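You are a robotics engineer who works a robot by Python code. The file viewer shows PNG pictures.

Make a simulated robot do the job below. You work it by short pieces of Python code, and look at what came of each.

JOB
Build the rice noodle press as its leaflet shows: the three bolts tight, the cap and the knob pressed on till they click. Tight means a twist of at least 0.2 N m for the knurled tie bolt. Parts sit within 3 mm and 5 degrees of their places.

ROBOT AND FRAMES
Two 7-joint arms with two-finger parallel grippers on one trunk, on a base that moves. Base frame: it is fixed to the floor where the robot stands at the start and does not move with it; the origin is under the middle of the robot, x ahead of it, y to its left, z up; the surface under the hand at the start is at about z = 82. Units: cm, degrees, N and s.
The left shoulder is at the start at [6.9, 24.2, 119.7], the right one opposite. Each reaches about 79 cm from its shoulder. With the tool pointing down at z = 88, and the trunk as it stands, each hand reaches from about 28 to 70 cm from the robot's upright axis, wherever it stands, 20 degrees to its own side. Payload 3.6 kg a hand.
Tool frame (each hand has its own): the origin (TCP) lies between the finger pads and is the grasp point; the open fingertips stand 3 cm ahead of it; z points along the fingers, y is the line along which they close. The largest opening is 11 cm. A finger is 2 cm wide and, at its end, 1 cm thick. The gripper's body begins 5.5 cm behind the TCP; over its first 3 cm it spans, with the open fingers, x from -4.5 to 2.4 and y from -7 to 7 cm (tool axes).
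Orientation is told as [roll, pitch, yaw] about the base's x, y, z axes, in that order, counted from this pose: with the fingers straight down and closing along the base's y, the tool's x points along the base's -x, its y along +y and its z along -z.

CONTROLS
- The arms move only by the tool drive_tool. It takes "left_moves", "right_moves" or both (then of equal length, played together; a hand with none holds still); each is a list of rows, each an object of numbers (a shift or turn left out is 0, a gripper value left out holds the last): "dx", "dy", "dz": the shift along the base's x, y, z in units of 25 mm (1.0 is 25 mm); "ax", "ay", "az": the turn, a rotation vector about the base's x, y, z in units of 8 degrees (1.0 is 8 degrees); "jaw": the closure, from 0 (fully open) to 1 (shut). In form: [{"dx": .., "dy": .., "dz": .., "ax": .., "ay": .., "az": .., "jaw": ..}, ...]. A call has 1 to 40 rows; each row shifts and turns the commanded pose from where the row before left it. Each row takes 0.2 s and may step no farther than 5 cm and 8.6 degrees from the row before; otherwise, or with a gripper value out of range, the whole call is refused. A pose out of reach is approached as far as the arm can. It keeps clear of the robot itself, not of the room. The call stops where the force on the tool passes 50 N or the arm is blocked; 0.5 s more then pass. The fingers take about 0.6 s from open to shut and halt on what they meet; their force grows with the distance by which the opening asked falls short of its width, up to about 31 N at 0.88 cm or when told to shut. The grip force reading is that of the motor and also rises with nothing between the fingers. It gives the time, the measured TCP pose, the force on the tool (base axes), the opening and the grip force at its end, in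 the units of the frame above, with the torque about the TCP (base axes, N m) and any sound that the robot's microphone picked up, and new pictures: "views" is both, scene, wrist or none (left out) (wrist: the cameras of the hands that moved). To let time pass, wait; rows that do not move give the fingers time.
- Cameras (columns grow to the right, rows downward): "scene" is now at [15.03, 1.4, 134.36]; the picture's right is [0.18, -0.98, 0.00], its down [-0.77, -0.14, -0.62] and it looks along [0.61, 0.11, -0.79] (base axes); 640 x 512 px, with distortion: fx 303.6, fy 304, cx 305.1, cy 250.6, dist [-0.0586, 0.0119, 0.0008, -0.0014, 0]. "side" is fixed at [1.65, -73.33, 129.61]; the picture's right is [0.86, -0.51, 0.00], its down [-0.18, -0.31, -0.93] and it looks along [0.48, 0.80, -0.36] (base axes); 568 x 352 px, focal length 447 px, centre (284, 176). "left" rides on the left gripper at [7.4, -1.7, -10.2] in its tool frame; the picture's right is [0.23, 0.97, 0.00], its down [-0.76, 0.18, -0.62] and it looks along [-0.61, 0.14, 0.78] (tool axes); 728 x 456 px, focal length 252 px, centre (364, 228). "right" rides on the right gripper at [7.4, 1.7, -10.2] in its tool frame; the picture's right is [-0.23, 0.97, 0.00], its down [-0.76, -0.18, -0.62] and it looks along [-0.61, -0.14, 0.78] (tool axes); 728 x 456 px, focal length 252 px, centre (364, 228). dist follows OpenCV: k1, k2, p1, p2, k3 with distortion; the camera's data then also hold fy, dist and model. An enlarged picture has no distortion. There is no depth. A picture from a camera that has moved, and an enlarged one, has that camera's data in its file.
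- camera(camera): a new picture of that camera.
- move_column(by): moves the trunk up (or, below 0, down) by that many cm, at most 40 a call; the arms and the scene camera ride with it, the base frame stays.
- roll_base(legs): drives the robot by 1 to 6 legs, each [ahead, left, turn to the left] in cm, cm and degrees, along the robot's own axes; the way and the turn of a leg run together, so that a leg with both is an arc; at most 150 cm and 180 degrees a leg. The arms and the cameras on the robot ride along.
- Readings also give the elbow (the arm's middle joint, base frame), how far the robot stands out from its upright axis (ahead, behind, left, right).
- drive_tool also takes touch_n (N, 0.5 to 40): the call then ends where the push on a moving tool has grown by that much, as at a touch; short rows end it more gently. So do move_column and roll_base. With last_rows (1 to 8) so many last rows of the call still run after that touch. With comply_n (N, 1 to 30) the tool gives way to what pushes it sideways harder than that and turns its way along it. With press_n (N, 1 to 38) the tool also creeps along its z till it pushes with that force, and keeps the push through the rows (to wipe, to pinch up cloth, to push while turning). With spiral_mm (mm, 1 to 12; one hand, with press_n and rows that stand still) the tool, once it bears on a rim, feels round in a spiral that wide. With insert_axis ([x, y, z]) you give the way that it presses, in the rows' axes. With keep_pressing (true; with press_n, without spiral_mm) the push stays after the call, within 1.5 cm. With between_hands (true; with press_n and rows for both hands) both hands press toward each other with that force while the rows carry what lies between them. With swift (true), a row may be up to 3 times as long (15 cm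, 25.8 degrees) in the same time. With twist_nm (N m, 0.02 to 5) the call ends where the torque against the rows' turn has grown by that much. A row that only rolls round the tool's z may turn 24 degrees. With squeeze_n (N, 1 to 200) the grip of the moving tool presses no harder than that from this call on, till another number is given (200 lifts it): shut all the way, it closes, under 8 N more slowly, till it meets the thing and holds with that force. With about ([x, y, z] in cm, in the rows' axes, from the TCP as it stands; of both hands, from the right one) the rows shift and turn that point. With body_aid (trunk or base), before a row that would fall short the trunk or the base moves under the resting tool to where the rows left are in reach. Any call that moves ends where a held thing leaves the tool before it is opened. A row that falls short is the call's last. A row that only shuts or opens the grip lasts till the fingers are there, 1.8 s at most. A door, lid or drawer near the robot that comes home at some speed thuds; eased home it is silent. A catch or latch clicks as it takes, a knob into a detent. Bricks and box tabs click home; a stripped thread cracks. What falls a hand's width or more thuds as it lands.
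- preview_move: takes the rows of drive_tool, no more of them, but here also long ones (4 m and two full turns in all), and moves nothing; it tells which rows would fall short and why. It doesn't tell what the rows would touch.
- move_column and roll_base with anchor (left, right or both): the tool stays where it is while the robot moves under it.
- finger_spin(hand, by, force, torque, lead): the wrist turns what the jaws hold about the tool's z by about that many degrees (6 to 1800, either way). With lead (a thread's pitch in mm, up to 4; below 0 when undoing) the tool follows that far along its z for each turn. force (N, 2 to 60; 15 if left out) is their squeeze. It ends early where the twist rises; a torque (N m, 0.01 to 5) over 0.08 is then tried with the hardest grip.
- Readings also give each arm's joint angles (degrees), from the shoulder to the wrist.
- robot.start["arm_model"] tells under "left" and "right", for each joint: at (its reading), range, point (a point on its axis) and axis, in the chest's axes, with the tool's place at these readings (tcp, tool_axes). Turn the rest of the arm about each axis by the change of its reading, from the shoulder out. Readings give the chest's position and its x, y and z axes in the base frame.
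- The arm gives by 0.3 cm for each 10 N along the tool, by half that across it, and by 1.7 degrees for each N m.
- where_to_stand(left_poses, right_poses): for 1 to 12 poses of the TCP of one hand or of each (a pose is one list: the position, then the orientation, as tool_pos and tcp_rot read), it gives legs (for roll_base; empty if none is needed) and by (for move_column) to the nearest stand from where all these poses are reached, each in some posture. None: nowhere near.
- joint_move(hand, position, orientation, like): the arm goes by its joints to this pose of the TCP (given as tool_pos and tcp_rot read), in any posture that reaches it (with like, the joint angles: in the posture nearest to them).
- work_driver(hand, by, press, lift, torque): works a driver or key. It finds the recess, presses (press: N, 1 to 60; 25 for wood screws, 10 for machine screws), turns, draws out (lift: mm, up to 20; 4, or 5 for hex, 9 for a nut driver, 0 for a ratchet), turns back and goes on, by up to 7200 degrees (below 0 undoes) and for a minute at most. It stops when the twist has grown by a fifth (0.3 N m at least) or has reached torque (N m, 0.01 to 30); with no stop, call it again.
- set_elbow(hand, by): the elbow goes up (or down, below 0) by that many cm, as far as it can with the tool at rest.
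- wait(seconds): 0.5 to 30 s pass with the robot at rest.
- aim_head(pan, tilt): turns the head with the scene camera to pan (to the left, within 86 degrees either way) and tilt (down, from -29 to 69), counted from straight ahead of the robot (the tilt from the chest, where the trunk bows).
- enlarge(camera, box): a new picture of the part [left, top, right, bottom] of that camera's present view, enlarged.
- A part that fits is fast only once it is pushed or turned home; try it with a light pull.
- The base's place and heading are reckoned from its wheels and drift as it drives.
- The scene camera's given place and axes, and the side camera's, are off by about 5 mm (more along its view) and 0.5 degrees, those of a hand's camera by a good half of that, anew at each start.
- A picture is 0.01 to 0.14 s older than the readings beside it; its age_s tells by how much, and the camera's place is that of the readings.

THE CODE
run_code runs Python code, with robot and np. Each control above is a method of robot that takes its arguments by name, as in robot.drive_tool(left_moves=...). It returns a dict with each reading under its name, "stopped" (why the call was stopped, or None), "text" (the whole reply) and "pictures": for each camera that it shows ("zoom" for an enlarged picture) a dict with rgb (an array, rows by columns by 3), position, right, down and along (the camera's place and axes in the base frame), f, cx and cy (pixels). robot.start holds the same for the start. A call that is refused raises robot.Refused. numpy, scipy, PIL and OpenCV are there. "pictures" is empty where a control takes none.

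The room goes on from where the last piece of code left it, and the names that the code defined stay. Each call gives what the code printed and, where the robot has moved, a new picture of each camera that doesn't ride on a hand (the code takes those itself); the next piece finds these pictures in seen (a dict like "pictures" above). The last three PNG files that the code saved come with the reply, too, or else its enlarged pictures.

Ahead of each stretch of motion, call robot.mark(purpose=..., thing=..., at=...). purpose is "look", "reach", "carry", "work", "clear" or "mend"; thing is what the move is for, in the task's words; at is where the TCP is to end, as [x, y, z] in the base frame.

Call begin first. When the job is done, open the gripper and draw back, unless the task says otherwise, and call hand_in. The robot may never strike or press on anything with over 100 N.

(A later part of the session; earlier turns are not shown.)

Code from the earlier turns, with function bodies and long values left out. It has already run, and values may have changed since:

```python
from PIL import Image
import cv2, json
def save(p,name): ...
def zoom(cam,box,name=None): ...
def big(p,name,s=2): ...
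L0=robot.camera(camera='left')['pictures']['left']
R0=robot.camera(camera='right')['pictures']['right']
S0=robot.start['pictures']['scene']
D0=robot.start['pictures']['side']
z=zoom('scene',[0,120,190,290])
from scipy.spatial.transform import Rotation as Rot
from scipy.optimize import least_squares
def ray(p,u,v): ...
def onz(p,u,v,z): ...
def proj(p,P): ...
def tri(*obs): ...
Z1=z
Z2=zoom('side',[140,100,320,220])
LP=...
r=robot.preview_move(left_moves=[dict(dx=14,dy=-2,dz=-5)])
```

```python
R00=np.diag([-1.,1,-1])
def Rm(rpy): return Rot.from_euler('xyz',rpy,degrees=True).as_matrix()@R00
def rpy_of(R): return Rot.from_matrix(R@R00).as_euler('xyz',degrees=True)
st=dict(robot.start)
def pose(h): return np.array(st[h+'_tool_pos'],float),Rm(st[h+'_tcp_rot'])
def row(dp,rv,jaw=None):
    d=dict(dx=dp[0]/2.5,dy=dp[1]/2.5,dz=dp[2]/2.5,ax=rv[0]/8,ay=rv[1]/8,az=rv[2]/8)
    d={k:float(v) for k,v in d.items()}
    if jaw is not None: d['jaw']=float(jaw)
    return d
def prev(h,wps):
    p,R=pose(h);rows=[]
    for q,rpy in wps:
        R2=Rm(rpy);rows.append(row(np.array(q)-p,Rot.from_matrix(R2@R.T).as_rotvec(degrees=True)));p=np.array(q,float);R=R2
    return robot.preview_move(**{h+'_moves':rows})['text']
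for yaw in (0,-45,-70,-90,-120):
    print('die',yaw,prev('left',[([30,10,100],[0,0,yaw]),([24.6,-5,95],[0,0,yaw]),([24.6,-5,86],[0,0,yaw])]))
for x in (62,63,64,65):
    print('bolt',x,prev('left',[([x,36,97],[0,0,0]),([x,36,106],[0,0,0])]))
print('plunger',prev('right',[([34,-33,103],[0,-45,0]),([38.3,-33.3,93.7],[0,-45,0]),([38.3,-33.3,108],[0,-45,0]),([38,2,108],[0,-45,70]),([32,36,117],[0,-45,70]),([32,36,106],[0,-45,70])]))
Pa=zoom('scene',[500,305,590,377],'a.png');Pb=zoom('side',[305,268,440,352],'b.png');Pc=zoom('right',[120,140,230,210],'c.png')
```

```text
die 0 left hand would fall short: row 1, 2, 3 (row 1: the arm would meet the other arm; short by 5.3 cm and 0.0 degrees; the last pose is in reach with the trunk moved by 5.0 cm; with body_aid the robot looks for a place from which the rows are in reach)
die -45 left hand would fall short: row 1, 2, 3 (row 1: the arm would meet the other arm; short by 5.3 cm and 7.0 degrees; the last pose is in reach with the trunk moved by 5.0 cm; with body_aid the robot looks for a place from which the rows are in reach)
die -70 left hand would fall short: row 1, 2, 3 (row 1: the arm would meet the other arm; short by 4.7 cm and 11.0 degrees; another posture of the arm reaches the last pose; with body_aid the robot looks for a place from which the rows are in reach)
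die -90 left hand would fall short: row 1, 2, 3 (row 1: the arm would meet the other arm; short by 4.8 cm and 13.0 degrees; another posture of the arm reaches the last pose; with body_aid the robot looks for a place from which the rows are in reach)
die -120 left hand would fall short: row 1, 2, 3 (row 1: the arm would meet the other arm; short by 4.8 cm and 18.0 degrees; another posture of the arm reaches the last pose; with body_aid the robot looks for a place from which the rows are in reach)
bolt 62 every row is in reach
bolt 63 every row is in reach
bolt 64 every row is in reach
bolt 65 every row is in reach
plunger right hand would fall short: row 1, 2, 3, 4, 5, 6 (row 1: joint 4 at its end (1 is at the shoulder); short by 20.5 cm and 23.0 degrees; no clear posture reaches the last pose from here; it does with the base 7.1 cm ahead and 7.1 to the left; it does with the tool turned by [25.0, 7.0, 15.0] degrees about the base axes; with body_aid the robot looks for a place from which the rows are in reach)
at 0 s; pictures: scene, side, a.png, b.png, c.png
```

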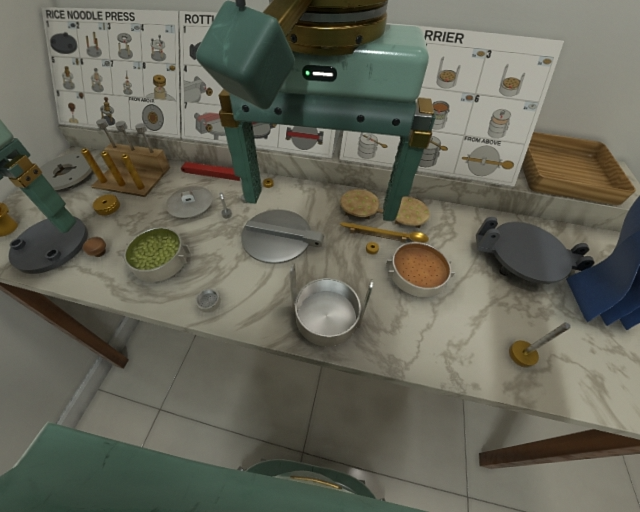

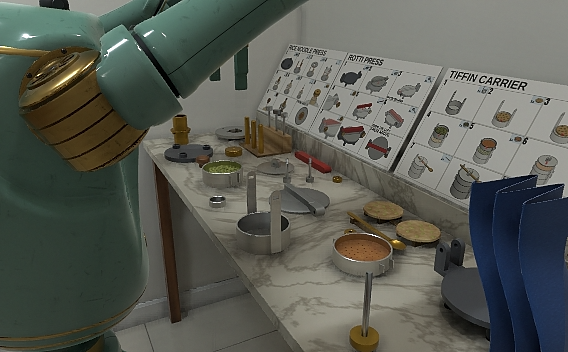

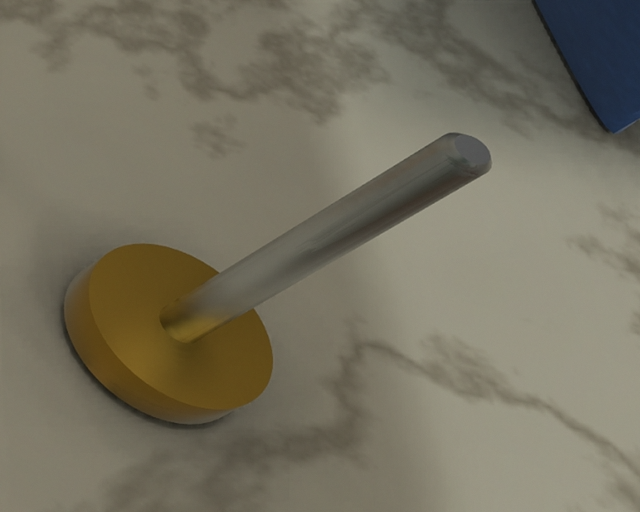

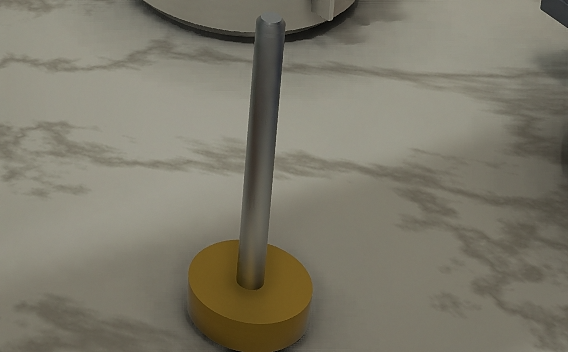

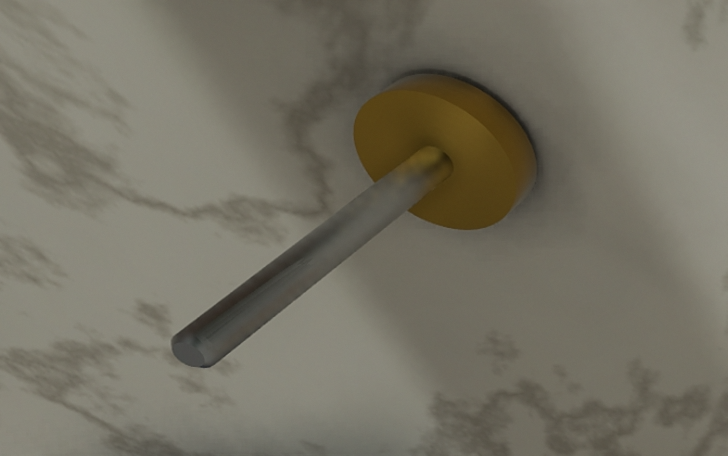

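```python
print('top',tri((Pa,471,151),(Pb,270,19),(Pc,189,354)))
print('disc',tri((Pa,181,326),(Pb,250.5,281),(Pc,436,159)))
AM=robot.start['arm_model']
def fk(h,q,s=None):
    s=s or st
    m=AM[h];T=np.eye(4);pts=[]
    for i in range(7):
        p=np.array(m['point'][i]);a=np.array(m['axis'][i]);a=a/np.linalg.norm(a)
        pts.append(T[:3,:3]@p+T[:3,3])
        R=Rot.from_rotvec(a*np.radians(q[i]-m['at'][i])).as_matrix()
        Ti=np.eye(4);Ti[:3,:3]=R;Ti[:3,3]=p-R@p;T=T@Ti
    C=np.array(s['chest axes']).T;c=np.array(s['chest position'])
    return C@(T[:3,:3]@m['tcp']+T[:3,3])+c, C@T[:3,:3]@np.array(m['tool_axes']).T, np.array([C@p+c for p in pts])
for h in ('left','right'): print(fk(h,st[h+'_joint angles']))
print('blue',tri((S0,568,280),(R0,186,241)),tri((S0,586,319),(R0,159,213)),tri((R0,75,313),(D0,523,203)))
for tilt,yaw in ((-45,30),(-45,60),(-30,30),(-30,60),(-20,30),(0,0),(0,45)):
    R=Rm([0,tilt,yaw]);g=np.array([39.5,-33.4,92.7])-1.5*R[:,2]
    print(tilt,yaw,prev('right',[(g+[0,0,10],[0,tilt,yaw]),(g,[0,tilt,yaw]),(g+[0,0,15],[0,tilt,yaw]),([38,2,108],[0,tilt,70]),([32,36,117],[0,tilt,70]),([32,36,106],[0,tilt,70])]))
```

```text
top (array([ 39.44, -33.16,  94.55]), [0.32, 0.13, 0.41])
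disc (array([ 39.38, -33.17,  83.62]), [0.35, 0.06, 0.34])
(array([ 33.59,  39.66, 111.73]), array([[-1.,  0., -0.],
       [ 0.,  1., -0.],
       [ 0., -0., -1.]]), array([[  6.9 ,  17.33, 119.63],
       [  6.91,  24.14, 119.64],
       [  7.6 ,  33.46, 119.2 ],
       [ 11.85,  55.08, 119.42],
       [ 19.97,  51.71, 123.45],
       [ 33.59,  39.68, 130.73],
       [ 33.6 ,  39.67, 125.24]]))
(array([ 34.64,   3.41, 119.27]), array([[-1., -0., -0.],
       [-0.,  1.,  0.],
       [ 0.,  0., -1.]]), array([[  6.9 , -17.4 , 119.64],
       [  6.91, -24.21, 119.64],
       [ 14.88, -25.44, 124.38],
       [ 33.73, -25.45, 135.79],
       [ 35.72, -16.16, 137.61],
       [ 34.64,   3.38, 138.26],
       [ 34.64,   3.39, 132.77]]))
blue (array([ 58.4 , -48.61,  81.29]), [0.11, 0.11]) (array([ 49.59, -49.59,  80.76]), [0.15, 0.15]) (array([ 50.8 , -45.97, 107.46]), [0.15, 0.15])
-45 30 right hand would fall short: row 1, 2, 3, 4, 5, 6 (row 1: joint 4 at its end (1 is at the shoulder); short by 18.1 cm and 24.0 degrees; no clear posture reaches the last pose from here; it does with the base 7.1 cm ahead and 7.1 to the left; it does with the tool turned by [25.0, 7.0, 15.0] degrees about the base axes; with body_aid the robot looks for a place from which the rows are in reach)
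-45 60 right hand would fall short: row 1, 2, 3, 4, 5, 6 (row 1: joint 7 at its end (1 is at the shoulder); short by 13.2 cm and 24.0 degrees; no clear posture reaches the last pose from here; it does with the base 7.1 cm ahead and 7.1 to the left; it does with the tool turned by [25.0, 7.0, 15.0] degrees about the base axes; with body_aid the robot looks for a place from which the rows are in reach)
-30 30 right hand would fall short: row 1, 2, 3, 4, 5, 6 (row 1: joint 3, 7 at its end (1 is at the shoulder); short by 4.2 cm and 4.0 degrees; no clear posture reaches the last pose from here; it does with the base 0.0 cm ahead and 10.0 to the left; with body_aid the robot looks for a place from which the rows are in reach)
-30 60 right hand would fall short: row 1, 2, 3, 4, 5, 6 (row 1: joint 7 at its end (1 is at the shoulder); short by 14.3 cm and 23.0 degrees; no clear posture reaches the last pose from here; it does with the base 0.0 cm ahead and 10.0 to the left; with body_aid the robot looks for a place from which the rows are in reach)
-20 30 right hand would fall short: row 1, 2, 3, 4, 5, 6 (row 1: joint 3, 7 at its end (1 is at the shoulder); short by 4.2 cm and 4.0 degrees; no clear posture reaches the last pose from here; it does with the base 0.0 cm ahead and 10.0 to the left and the trunk moved by -15.0; with body_aid the robot looks for a place from which the rows are in reach)
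0 0 right hand would fall short: row 4, 5, 6 (row 4: joint 7 at its end (1 is at the shoulder); short by 8.8 cm and 19.0 degrees; no clear posture reaches the last pose from here; it does with the base 0.0 cm ahead and 20.0 to the left; with body_aid the robot looks for a place from which the rows are in reach)
0 45 right hand would fall short: row 1, 2, 3, 4, 5, 6 (row 1: joint 7 at its end (1 is at the shoulder); short by 11.0 cm and 15.0 degrees; no clear posture reaches the last pose from here; it does with the base 0.0 cm ahead and 20.0 to the left; with body_aid the robot looks for a place from which the rows are in reach)
at 0 s; pictures: scene, side
```

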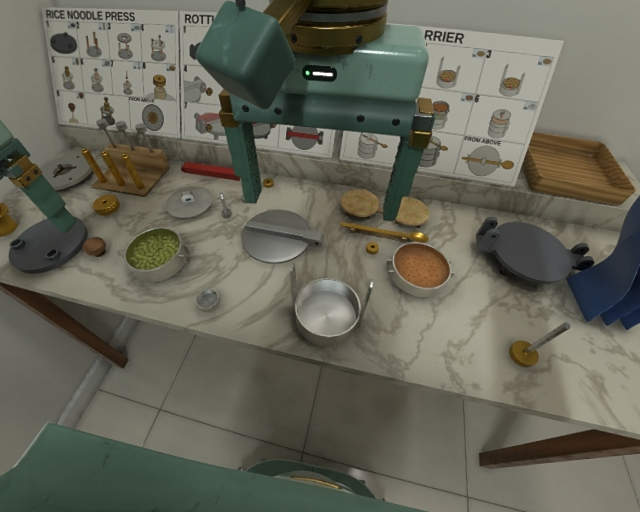

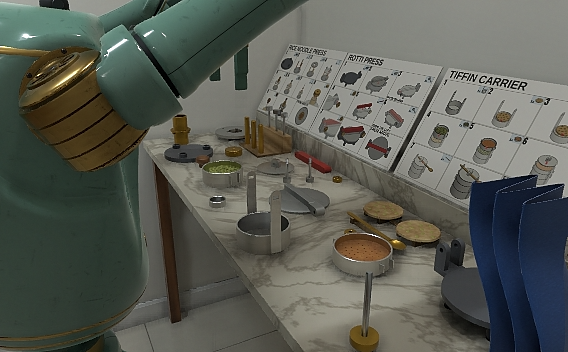

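```python
from scipy.spatial.transform import Slerp
from scipy.ndimage import gaussian_filter1d, map_coordinates, gaussian_filter
def upd(r):
    for k,v in r.items():
        if k not in('pictures',): st[k]=v
    return r
def brief(r,h):
    keep=[l for l in r['text'].split('\n') if not l.startswith(('left_' if h=='right' else 'right_','chest axes','head pan','trunk travel','stands out','chest pos','robot x'))]
    print(' | '.join(keep))
def jw(gap): return float(np.clip(1-gap/11.,0,1))
def plan(h,wps,gap=None,v=3.5,w=7.5,blend=2.5,jspan=(0.0,0.8),start=None,nmin=1):
    """smooth rows through waypoints [(pos,rpy or None)], corners rounded"""
    p,R=start or pose(h);P=[p];Rs=[R]
    for q,rpy in wps:
        P.append(np.array(q,float));Rs.append(Rs[-1] if rpy is None else (Rm(rpy) if np.ndim(rpy)==1 else rpy))
    P=np.array(P);RR=Rot.from_matrix(np.array(Rs))
    seg=[max(np.linalg.norm(P[i+1]-P[i])/v,np.degrees((RR[i+1]*RR[i].inv()).magnitude())/w,1e-3) for i in range(len(P)-1)]
    S=np.r_[0,np.cumsum(seg)];sl=Slerp(S,RR)
    def pos(s):
        for i in range(1,len(P)-1):
            b=min(blend/v,seg[i-1]/2,seg[i]/2)
            if abs(s-S[i])<b:
                a0=P[i]+(P[i-1]-P[i])*b/seg[i-1];a1=P[i]+(P[i+1]-P[i])*b/seg[i];t=(s-S[i]+b)/(2*b)
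                return (1-t)**2*a0+2*t*(1-t)*P[i]+t*t*a1
        return np.array([np.interp(s,S,P[:,k]) for k in range(3)])
    n=max(nmin,1)
    while True:
        t=(np.arange(n)+.5);sp=np.minimum(1,np.minimum(t/2.0,(n-t)/2.5))
        if sp.sum()>=S[-1]: break
        n+=1
    ss=np.minimum(np.r_[0,np.cumsum(sp)]/sp.sum()*S[-1],S[-1])
    rows=[];g0=st[h+'_finger_gap']
    for i in range(n):
        j=None
        if gap is not None:
            f=np.clip(((i+1)/n-jspan[0])/(jspan[1]-jspan[0]),0,1)
            if f>0: j=jw(g0+(gap-g0)*f)
        rows.append(row(pos(ss[i+1])-pos(ss[i]),(sl(ss[i+1])*sl(ss[i]).inv()).as_rotvec(degrees=True),j))
    return rows
def drive(h,rows,**kw):
    r=upd(robot.drive_tool(**{h+'_moves':rows},**kw));brief(r,h);return r
def go(h,wps,gap=None,v=3.5,w=7.5,blend=2.5,jspan=(0,0.8),extra=(),check=True,**kw):
    rows=plan(h,wps,gap,v,w,blend,jspan)+list(extra)
    if check:
        t=robot.preview_move(**{h+'_moves':rows})['text']
        if 'every row is in reach' not in t: raise RuntimeError(t)
    return drive(h,rows,**kw)
def mark(purpose,thing,at): robot.mark(purpose=purpose,thing=thing,at=[float(x) for x in at])
def hz(h,box,name=None):
    p=dict(zoom(h,box,name)) if box is not None else dict(robot.camera(camera=h)['pictures'][h])
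    if box is None and name: big(p,name)
    p['tp'],p['tR']=pose(h);p['hand']=h;p['gap']=st[h+'_finger_gap'];return p
FL=[hz('left',[200,130,321,206]),hz('left',[400,175,521,251])]
FLw=hz('left',[150,120,570,383])
mark('reach','plunger',[39.4,-33.2,94])
go('right',[([38.5,-25,110],[0,0,-22]),([39.4,-33.2,100.5],[0,0,-30])],gap=4.0,blend=6)
R1=hz('right',None,'a.png')
R1z=hz('right',[270,90,470,250],'b.png')
```

```text
time_s: 3.5 | right_tool_pos: [39.37, -33.2, 100.23] | right_tcp_rot: [-0.3, 0.1, -30.3] | right_force: [0.2, 0.5, -0.9] | right_wrist_torque: [0.02, -0.01, 0.0] | right_finger_gap: 3.98 | right_grasp_force: 0.0 | right_joint angles: [115.2, 72.5, -110.4, 123.2, -119.3, 101.5, -131.7] | right_elbow: [18.8, -52.89, 122.36] | right joints allow a turn about the tool's z of: [310.0, -40.0]
at 4 s; pictures: scene, side, a.png, b.png
```

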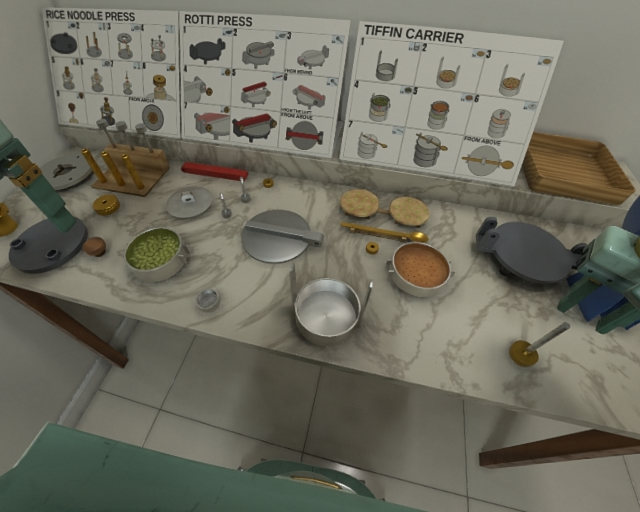

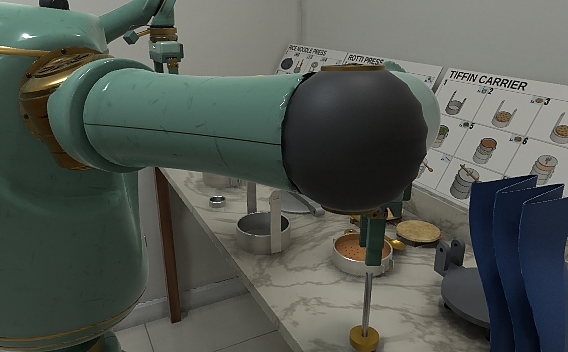

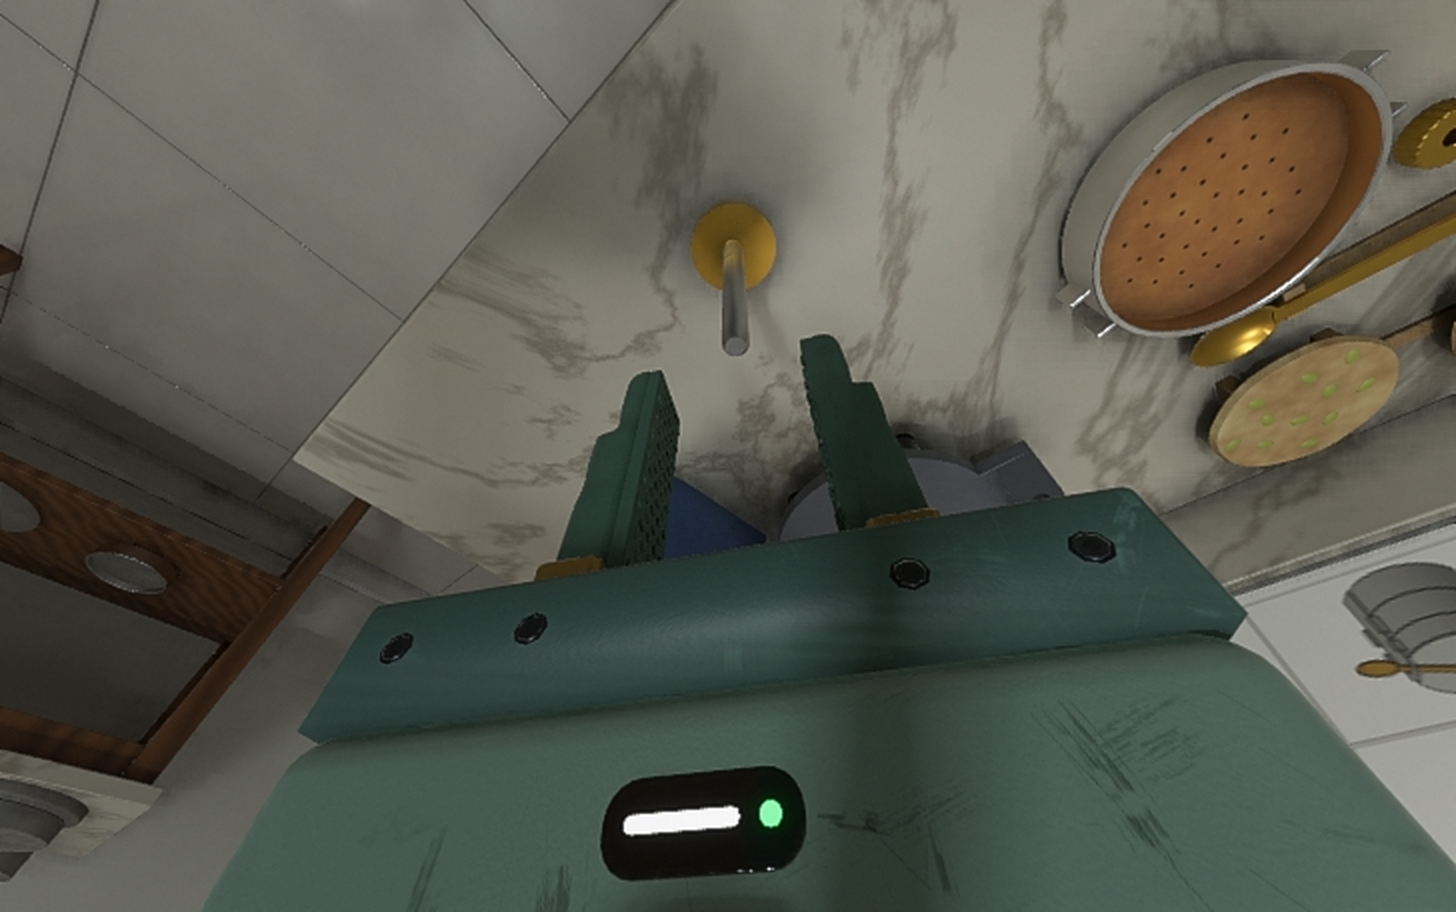

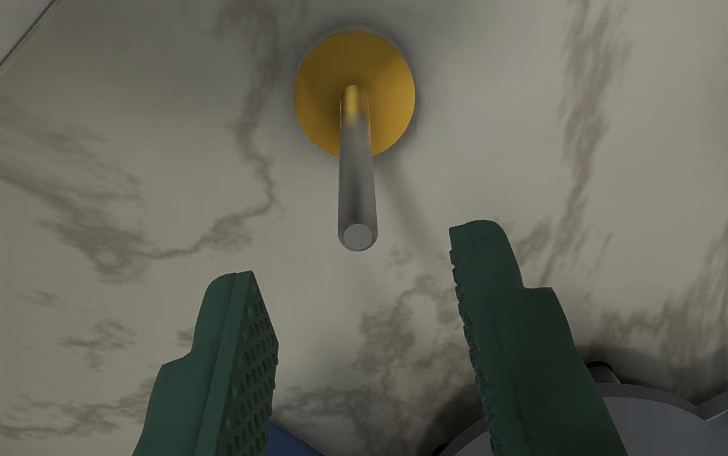

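```python
print(onz(R1z,358,237,94.4),onz(R1z,354.5,95,83.5))
print('top',tri((R1z,358,237),(Pc,189,354)),tri((R1z,358,237),(Pa,471,151),(Pb,270,19)))
print('disc',tri((R1z,354.5,95),(Pc,436,159)),tri((R1z,354.5,95),(Pa,181,326),(Pb,250.5,281)))
def tool_pt(p,u,v,axis,val):
    o,d=ray(p,u,v);o=p['tR'].T@(o-p['tp']);d=p['tR'].T@d
    return o+d*(val-o[axis])/d[axis]
print(tool_pt(R1z,252,271,2,3),tool_pt(R1z,278,340,2,3),tool_pt(R1z,449,228,2,3))
for p in (R1z,R1,FLw):
    print(p['tR'].T@(p['position']-p['tp']), (p['tR'].T@np.array([p['right'],p['down'],p['along']]).T).T.round(4).tolist())
print(np.linalg.norm(onz(R1z,294,97,83.5)-onz(R1z,415,95,83.5)))
```

```text
[ 39.9 -33.3  94.4] [ 39.71 -33.19  83.5 ]
top (array([ 39.82, -33.22,  94.65]), [0.01, 0.01]) (array([ 39.42, -33.18,  94.55]), [0.4, 0.3, 0.12])
disc (array([ 39.7 , -33.15,  83.67]), [0.02, 0.02]) (array([ 39.36, -33.18,  83.62]), [0.32, 0.33, 0.06])
[ 0.6  -1.85  3.  ] [-1.19 -1.81  3.  ] [0.64 2.3  3.  ]
[  7.34   1.73 -10.33] [[-0.2248, 0.9744, -0.0012], [-0.7614, -0.1764, -0.6239], [-0.608, -0.1394, 0.7816]]
[  7.34   1.73 -10.33] [[-0.2248, 0.9744, -0.0012], [-0.7614, -0.1764, -0.6239], [-0.608, -0.1394, 0.7816]]
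[  7.55  -1.97 -10.15] [[0.2273, 0.9738, -0.0005], [-0.7602, 0.1772, -0.625], [-0.6086, 0.1425, 0.7807]]
4.381291897763723
at 4 s; pictures: none, as the robot has not moved
```

```python
s0=robot.start
def camR(p): return np.array([p['right'],p['down'],p['along']]).T
for nm,p,s,h in (('R0',R0,s0,'right'),('R1',R1,st,'right'),('L0',L0,s0,'left'),('L1',robot.camera(camera='left')['pictures']['left'],st,'left')):
    tp=np.array(s[h+'_tool_pos']);tR=Rm(s[h+'_tcp_rot']);f,fR,_=fk(h,s[h+'_joint angles'],s)
    print(nm,tp,s[h+'_tcp_rot'],'fk',f,rpy_of(fR),'cam',p['position'],'off',tR.T@(p['position']-tp),'offfk',fR.T@(p['position']-f),Rot.from_matrix(tR.T@camR(p)).as_rotvec(degrees=True),Rot.from_matrix(fR.T@camR(p)).as_rotvec(degrees=True))
print(st['text'])
print(robot.camera(camera='left')['text'])
```

```text
R0 [ 34.7    3.45 119.26] [0.1, 0.2, 0.1] fk [ 34.64   3.41 119.27] [0.09 0.03 0.03] cam [ 27.4    5.14 129.52] off [  7.33   1.72 -10.23] offfk [  7.24   1.76 -10.25] [-27.35 -34.73  98.79] [-27.22 -34.58  98.75]
R1 [ 39.37 -33.2  100.23] [-0.3, 0.1, -30.3] fk [ 39.38 -33.29 100.34] [ -0.2   -0.02 -30.11] cam [ 33.95 -27.97 110.56] off [  7.34   1.73 -10.33] offfk [  7.36   1.84 -10.23] [-27.53 -34.49  98.63] [-27.3  -34.55  98.79]
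L0 [ 33.57  39.86 111.75] [-0.1, 0.1, 0.0] fk [ 33.59  39.66 111.73] [-0.07  0.03 -0.02] cam [ 26.04  37.91 121.92] off [  7.55  -1.97 -10.15] offfk [  7.55  -1.76 -10.18] [-32.64 -25.86  73.74] [-32.57 -25.81  73.73]
L1 [ 33.58  39.84 111.76] [-0.1, 0.1, 0.0] fk [ 33.59  39.67 111.76] [-0.01  0.01  0.02] cam [ 26.05  37.89 121.94] off [  7.55  -1.97 -10.16] offfk [  7.55  -1.78 -10.18] [-32.63 -25.86  73.74] [-32.49 -25.85  73.75]
time_s: 3.5
left_tool_pos: [33.58, 39.84, 111.76]
left_tcp_rot: [-0.1, 0.1, 0.0]
left_force: [0.4, 0.6, -1.0]
left_wrist_torque: [0.04, -0.03, -0.02]
left_finger_gap: 11.0
left_grasp_force: 0.0
left_joint angles: [65.7, 85.0, -32.9, 125.2, 161.5, -146.1, 100.0]
left_elbow: [11.56, 54.82, 119.28]
right_tool_pos: [39.37, -33.2, 100.23]
right_tcp_rot: [-0.3, 0.1, -30.3]
right_force: [0.2, 0.5, -0.9]
right_wrist_torque: [0.02, -0.01, 0.0]
right_finger_gap: 3.98
right_grasp_force: 0.0
right_joint angles: [115.2, 72.5, -110.4, 123.2, -119.3, 101.5, -131.7]
right_elbow: [18.8, -52.89, 122.36]
right joints allow a turn about the tool's z of: [310.0, -40.0]
trunk travel left (down, up): [-31.2, 45.1]
robot x, y, heading: [0.04, 0.13, 0.3]
stands out: [44.6, 27.0, 62.0, 60.1]
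chest position: [4.96, -0.05, 119.88]
chest axes: [[0.9906, 0.0, -0.1369], [0.0, 1.0, 0.0001], [0.1369, -0.0001, 0.9906]]
head pan, tilt: [10.1, 51.8]
taken
at 4 s; pictures: none, as the robot has not moved
```

```python
mark('reach','plunger',[39.85,-33.45,94.5])
r=go('right',[([39.85,-33.45,94.5],[0,0,-30])],gap=2.6,v=2.5)
R2z=hz('right',[270,110,470,270],'b.png')
print(onz(R2z,364,228,83.6),R2z['position']-R1z['position'])
```

```text
time_s: 5.1 | right_tool_pos: [39.96, -33.62, 94.69] | right_tcp_rot: [0.1, -0.3, -29.7] | right_force: [0.8, -0.4, 0.0] | right_wrist_torque: [0.01, -0.04, 0.01] | right_finger_gap: 2.55 | right_grasp_force: 0.0 | right_joint angles: [106.9, 71.7, -112.3, 120.9, -122.1, 91.5, -128.2] | right_elbow: [19.3, -52.57, 120.59] | right joints allow a turn about the tool's z of: [310.0, -50.0]
[ 43.92 -36.54  83.6 ] [ 0.46 -0.64 -5.71]
at 5 s; pictures: scene, side, b.png
```

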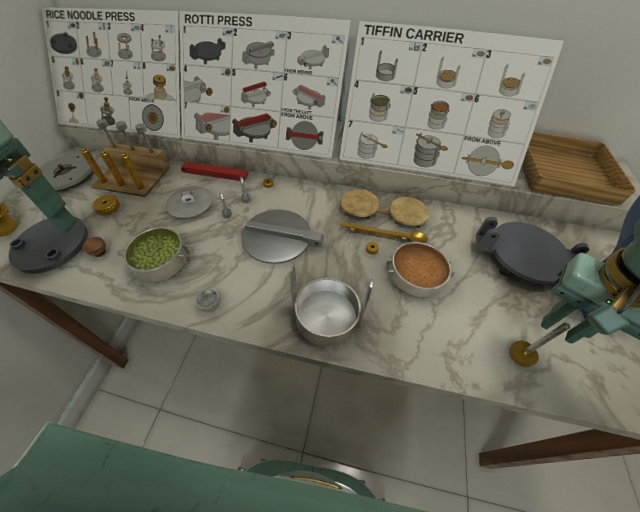

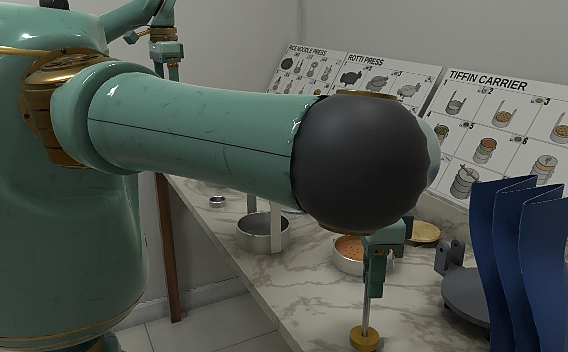

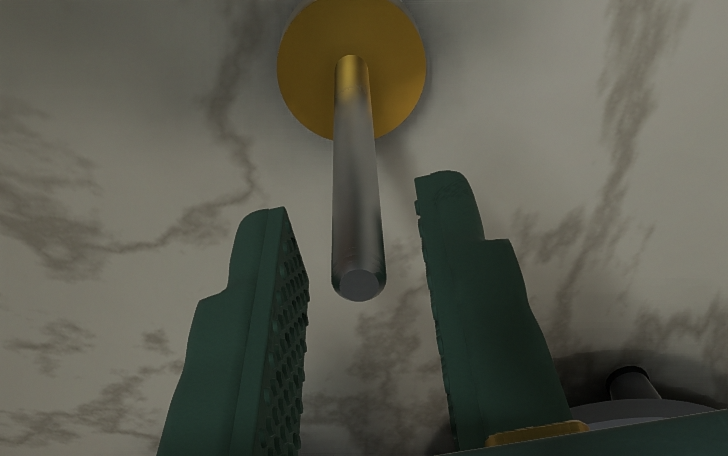

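```python
print(onz(R2z,358,285,94.65),onz(R2z,351.5,67,83.67))
print(onz(R1z,358,237,94.65),onz(R1z,354.5,95,83.67))
f,fR,_=fk('right',st['right_joint angles']);p=R2z
print(f,rpy_of(fR),p['tR'].T@(p['position']-p['tp']),fR.T@(p['position']-f),Rot.from_matrix(p['tR'].T@camR(p)).as_rotvec(degrees=True),Rot.from_matrix(fR.T@camR(p)).as_rotvec(degrees=True))
print(st['chest position'],st['chest axes'],st['robot x, y, heading'])
print({k:v for k,v in seen['scene'].items() if k!='rgb'})
```

```text
[ 39.74 -33.24  94.65] [ 39.66 -33.2   83.67]
[ 39.81 -33.22  94.65] [ 39.68 -33.15  83.67]
[ 39.88 -33.74  94.68] [  0.09  -0.27 -29.73] [  7.25   1.62 -10.2 ] [  7.24   1.76 -10.2 ] [-27.38 -34.47  98.8 ] [-27.42 -34.47  98.77]
[4.98, -0.03, 119.88] [[0.9906, 0.0, -0.137], [0.0, 1.0, -0.0001], [0.137, 0.0001, 0.9906]] [0.04, 0.13, 0.3]
{'position': array([ 15.03,   1.37, 134.36]), 'right': array([ 0.18, -0.98,  0.  ]), 'down': array([-0.77, -0.14, -0.62]), 'along': array([ 0.61,  0.11, -0.79]), 'f': 303.6, 'cx': 305.1, 'cy': 250.6, 'fy': 304.0, 'dist': array([-0.06,  0.01,  0.  , -0.  ,  0.  ]), 'model': 'radial', 'age_s': 0.054}
at 5 s; pictures: none, as the robot has not moved
```

```python
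MOUNT={'right':[np.array([7.27,1.77,-10.23]),Rot.from_rotvec([-27.35,-34.55,98.76],degrees=True).as_matrix()],
       'left':[np.array([7.55,-1.80,-10.18]),Rot.from_rotvec([-32.55,-25.84,73.74],degrees=True).as_matrix()]}
def ortho(R):
    u,_,vt=np.linalg.svd(R);return u@vt
def tcp_of(p,h):
    t,M=MOUNT[h];R=ortho(camR(p))@M.T;return np.array(p['position'])-R@t,R
def intool(p,h):
    q=dict(p);t,M=MOUNT[h];q['position']=t;q['right'],q['down'],q['along']=M.T;return q
obs=[(R0,11.0,1,-1,274.5,198),(R0,11.0,-1,-1,288,220),(R0,11.0,1,1,463.5,157),(R0,11.0,-1,1,463,184),
(R1z,3.98,1,-1,252,271),(R1z,3.98,-1,-1,278,340),(R1z,3.98,1,1,449,228),(R2z,2.55,1,-1,285,207),(R2z,2.55,-1,-1,310,276),(R2z,2.55,1,1,415,178)]
def res(x): return np.concatenate([proj(intool(p,'right'),[x[0]+sx*x[3],x[1]+sy*(g/2+x[4]),x[2]])[0]-[u,v] for p,g,sx,sy,u,v in obs])
s=least_squares(res,[0,0,3,1,0]);print(s.x,s.fun)
tp,tR=tcp_of(R2z,'right');print(tp,rpy_of(tR),tR.T@(np.array([39.74,-33.24,94.65])-tp),tR.T@(np.array([39.66,-33.2,83.67])-tp))
```

```text
[-0.24  0.26  2.97  0.89  0.06] [ 1.3  -1.55 -0.16 -0.61  0.53 -0.35  0.63  0.93  0.56 -0.8  -0.73 -0.14  0.74  0.51  0.84 -0.84 -1.56  0.75 -0.82  1.03]
[ 39.91 -33.75  94.65] [  0.18  -0.28 -29.7 ] [ 0.4   0.36 -0.  ] [ 0.54  0.32 10.98]
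at 5 s; pictures: none, as the robot has not moved
```

```python
TRUE={'right':[np.array([7.51,1.51,-10.2]),MOUNT['right'][1].copy()],'left':[MOUNT['left'][0].copy(),MOUNT['left'][1].copy()]}
def cal(p,h=None):
    h=h or p['hand'];raw=p.get('raw',p);tp,tR=tcp_of(raw,h);t,M=TRUE[h];q=dict(raw);q['raw']=raw
    q['position']=tp+tR@t;q['right'],q['down'],q['along']=(tR@M).T;q['tp']=tp;q['tR']=tR;q['hand']=h;return q
def pose(h):
    return tcp_of(robot.camera(camera=h)['pictures'][h],h)
def hz(h,box,name=None):
    p=dict(zoom(h,box,name)) if box is not None else dict(robot.camera(camera=h)['pictures'][h])
    if box is None and name: big(p,name)
    p['gap']=st[h+'_finger_gap'];return cal(p,h)
LOG=[]
def drive(h,rows,**kw):
    r=upd(robot.drive_tool(**{h+'_moves':rows},**kw));brief(r,h)
    p,R=pose(h);print('  tcp',p,rpy_of(R));LOG.append((h,rows,dict(st),p,R));return r
tgt=tp+tR@np.array([0.64,0.1,0])
mark('reach','plunger',tgt)
r=go('right',[(tgt,[0,0,-30])],extra=[dict(jaw=1.0)])
R3z=hz('right',[270,100,470,260],'b.png')
```

```text
time_s: 5.7 | right_tool_pos: [39.27, -33.2, 94.8] | right_tcp_rot: [-0.2, 0.1, -30.3] | right_force: [0.0, -0.9, 0.7] | right_wrist_torque: [0.04, -0.05, -0.04] | right_finger_gap: 0.95 | right_grasp_force: 30.6 | right_joint angles: [106.9, 71.5, -112.1, 122.3, -122.5, 92.3, -126.5] | right_elbow: [19.22, -52.7, 120.41] | right joints allow a turn about the tool's z of: [300.0, -50.0]
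  tcp [ 39.26 -33.14  94.82] [ -0.19   0.04 -30.22]
at 6 s; pictures: scene, side, b.png
```

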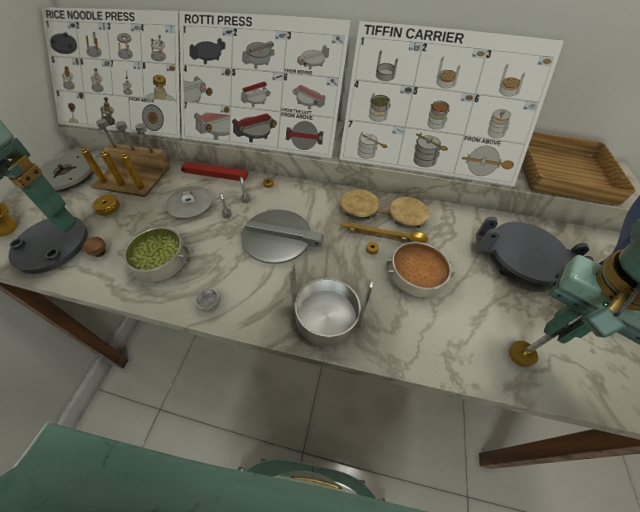

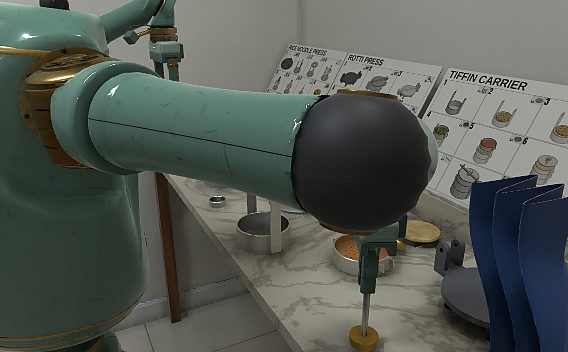

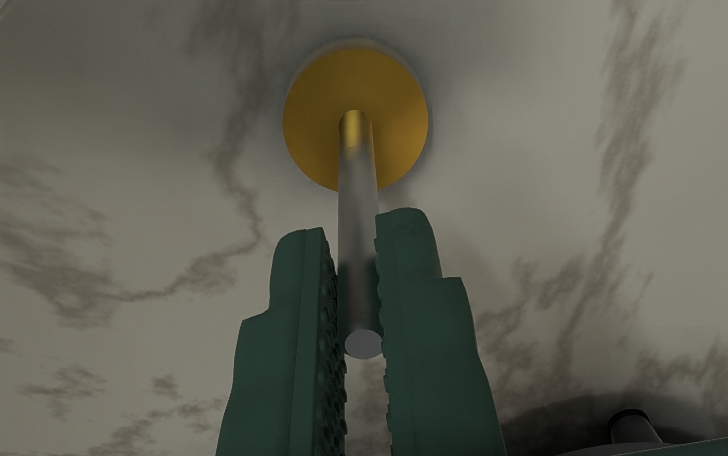

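```python
mark('carry','plunger',[42,-26,116])
r=go('right',[([39.3,-33.1,100],None),([42,-26,116],[0,0,-40])],blend=5)
R4z=hz('right',[270,100,470,260],'b.png')
def rel(S,P,yaw):
    c,s=np.cos(np.radians(S[2])),np.sin(np.radians(S[2]));d=np.array(P[:2])-S[:2]
    return ([c*d[0]+s*d[1],-s*d[0]+c*d[1],P[2]],[0,0,yaw-S[2]])
for S in ([10,31,-12],[10,28,-15],[12,28,-8]):
    S=np.array(S,float)
    seq=[([68.9,66.4,105],-3),([68.9,66.4,92],-3),([53.7,66,106],-3),([53.7,66,93],-3),([44.3,71.3,106],-3),([44.3,71.3,93],-3),([43.3,61.4,106],-3),([43.3,61.4,93],-3),([43.3,61.4,112],-3),([77.5,65.6,97],-3),([77.5,65.6,108],-3),([77,54,97],-3),([50,85,92],-3),([50,85,110],-3),([47,66.5,112],-3),([39.6,24.6,100],-50),([39.6,24.6,86],-50),([46.9,52.9,100],-3),([46.9,52.9,86.5],-3)]
    print(S,prev('left',[rel(S,P,y) for P,y in seq]))
```

```text
time_s: 7.0 | right_tool_pos: [40.62, -30.0, 106.26] | right_tcp_rot: [0.0, -0.2, -34.0] | right_force: [-0.6, 0.0, -0.2] | right_wrist_torque: [0.02, 0.02, 0.01] | right_finger_gap: 0.01 | right_grasp_force: 24.5 | right_joint angles: [121.2, 66.0, -106.4, 121.3, -114.6, 108.8, -127.0] | right_elbow: [21.21, -51.8, 125.02] | right joints allow a turn about the tool's z of: [330.0, -40.0] | stopped in row 5 (right hand): the held thing left the tool; the commanded pose is now the measured one
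  tcp [ 40.62 -30.   106.23] [  0.06  -0.37 -34.09]
[ 10.  31. -12.] left hand would fall short: row 7, 8, 9, 16, 17, 18 (row 7: joint 4 at its end (1 is at the shoulder); short by 2.1 cm and 0.0 degrees; another posture of the arm reaches the last pose; with body_aid the robot looks for a place from which the rows are in reach)
[ 10.  28. -15.] left hand would fall short: row 8, 9, 16, 17, 18 (row 8: joint 4 at its end (1 is at the shoulder); short by 12.7 cm and 0.0 degrees; another posture of the arm reaches the last pose; with body_aid the robot looks for a place from which the rows are in reach)
[12. 28. -8.] left hand would fall short: row 8, 9, 16, 17, 18 (row 8: joint 4 at its end (1 is at the shoulder); short by 12.7 cm and 0.0 degrees; another posture of the arm reaches the last pose; with body_aid the robot looks for a place from which the rows are in reach)
at 7 s; pictures: scene, side, b.png
```

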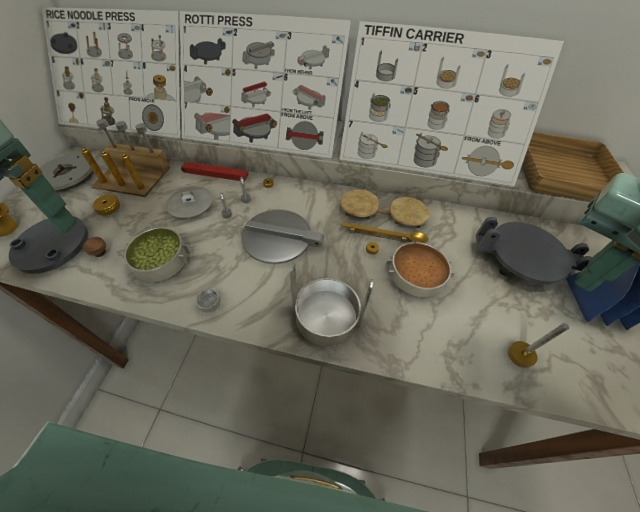

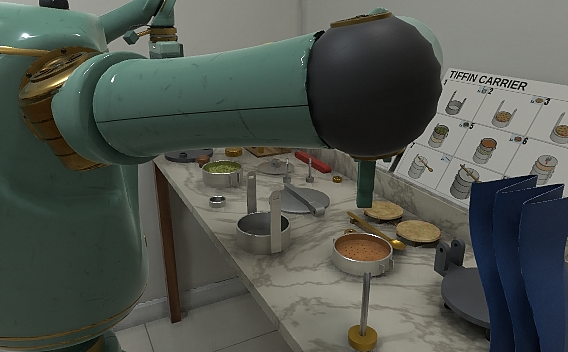

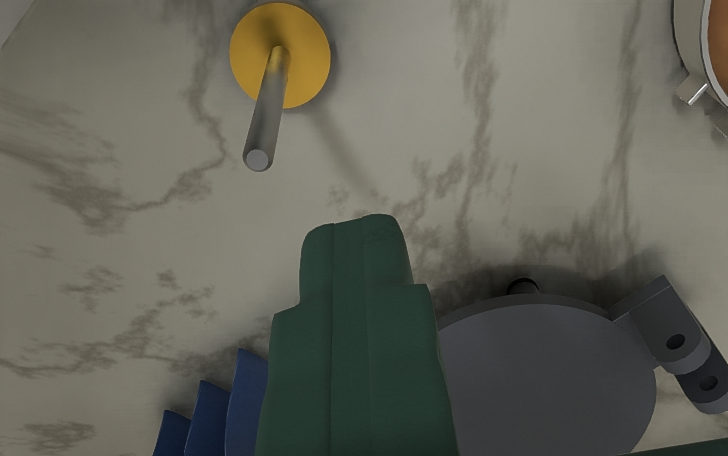

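```python
for nm,p,a,b in (('R1',cal(R1z,'right'),(358,237),(354.5,95)),('R2',cal(R2z,'right'),(358,285),(351.5,67)),('R3',R3z,(363,344),(355.5,121)),('R4',R4z,(257,160),(280,55))):
    A=onz(p,*a,94.62);B=onz(p,*b,83.64);print(nm,A,B,'tool',p['tR'].T@(A-p['tp']),p['tR'].T@(B-p['tp']),p['age_s'])
im=Image.fromarray(R3z['rgb']).crop((220,180,520,456));im=np.array(im.resize((1200,1104),Image.LANCZOS)).astype(float);Image.fromarray(np.clip(im*2,0,255).astype('uint8')).save('a.png')
print(LOG[-2][1]);print(LOG[-1][1]);print(LOG[-1][2]['text'])
big(zoom('side',[320,150,420,215]),'b.png')
big(zoom('scene',[560,230,640,300]),'c.png')
```

```text
R1 [ 39.47 -33.32  94.62] [ 39.34 -33.26  83.64] tool [-0.19 -0.03  5.72] [-0.05  0.   16.7 ] 0.036
R2 [ 39.4  -33.35  94.62] [ 39.32 -33.31  83.64] tool [0.64 0.09 0.03] [ 0.78  0.06 11.01] 0.032
R3 [ 39.39 -33.21  94.62] [ 39.26 -33.2   83.64] tool [-0.15  0.01  0.2 ] [-0.04 -0.   11.18] 0.05
R4 [ 39.39 -33.19  94.62] [ 39.28 -33.14  83.64] tool [-0.69 -3.34 11.61] [-0.51 -3.37 22.59] 0.042
[{'dx': -0.20254071184511419, 'dy': 0.16159213346793422, 'dz': -0.0011146508671231459, 'ax': -0.002080317706154199, 'ay': 0.04116488541234079, 'az': -0.03717163531865169}, {'jaw': 1.0}]
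[{'dx': 0.00274656320309532, 'dy': 0.0028604021721747586, 'dz': 0.3366136183726212, 'ax': 0.0, 'ay': 0.0, 'az': 0.0}, {'dx': 0.011598803770957034, 'dy': 0.017716104724769366, 'dz': 1.0075926566717612, 'ax': 0.0, 'ay': 0.0, 'az': 0.0}, {'dx': 0.10324585528938143, 'dy': 0.2623357542274277, 'dz': 1.2847066778084355, 'ax': 0.0014427949045885634, 'ay': -0.0015757020353221994, 'az': -0.10721162290791415}, {'dx': 0.19928192452368593, 'dy': 0.5234997619245803, 'dz': 1.2204313566280234, 'ax': 0.0031274764024736396, 'ay': -0.0034155727311811885, 'az': -0.2323974250595382}, {'dx': 0.20527133792652422, 'dy': 0.5397875923252997, 'dz': 1.2164227432682764, 'ax': 0.003127476402473642, 'ay': -0.0034155727311811915, 'az': -0.23239742505953814}, {'dx': 0.20527133792652136, 'dy': 0.5397875923252968, 'dz': 1.2164227432682764, 'ax': 0.003127476402473643, 'ay': -0.003415572731181193, 'az': -0.232397425059539}, {'dx': 0.20527133792652136, 'dy': 0.5397875923252983, 'dz': 1.2164227432682764, 'ax': 0.0031274764024736353, 'ay': -0.0034155727311811837, 'az': -0.2323974250595382}, {'dx': 0.12316280275591396, 'dy': 0.3238725553951795, 'dz': 0.7298536459609692, 'ax': 0.0018764858414841885, 'ay': -0.0020493436387087178, 'az': -0.13943845503572402}, {'dx': 0.04105426758530371, 'dy': 0.10795751846505937, 'dz': 0.24328454865365642, 'ax': 0.0006254952804947254, 'ay': -0.0006831145462362355, 'az': -0.046479485011907185}]
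time_s: 7.0
left_tool_pos: [33.58, 39.89, 111.73]
left_tcp_rot: [-0.1, 0.1, 0.0]
left_force: [-0.5, -0.5, -0.1]
left_wrist_torque: [0.02, -0.02, 0.03]
left_finger_gap: 11.0
left_grasp_force: 0.1
left_joint angles: [65.6, 85.0, -32.9, 125.2, 161.4, -146.0, 99.9]
left_elbow: [11.97, 55.08, 119.56]
right_tool_pos: [40.62, -30.0, 106.26]
right_tcp_rot: [0.0, -0.2, -34.0]
right_force: [-0.6, 0.0, -0.2]
right_wrist_torque: [0.02, 0.02, 0.01]
right_finger_gap: 0.01
right_grasp_force: 24.5
right_joint angles: [121.2, 66.0, -106.4, 121.3, -114.6, 108.8, -127.0]
right_elbow: [21.21, -51.8, 125.02]
right joints allow a turn about the tool's z of: [330.0, -40.0]
trunk travel left (down, up): [-31.3, 45.1]
robot x, y, heading: [0.04, 0.13, 0.3]
stands out: [45.9, 27.0, 62.0, 58.5]
chest position: [4.96, -0.0, 119.9]
chest axes: [[0.9906, -0.0001, -0.1367], [0.0001, 1.0, -0.0004], [0.1367, 0.0003, 0.9906]]
head pan, tilt: [10.1, 51.8]
stopped in row 5 (right hand): the held thing left the tool; the commanded pose is now the measured one
at 7 s; pictures: a.png, b.png, c.png
```

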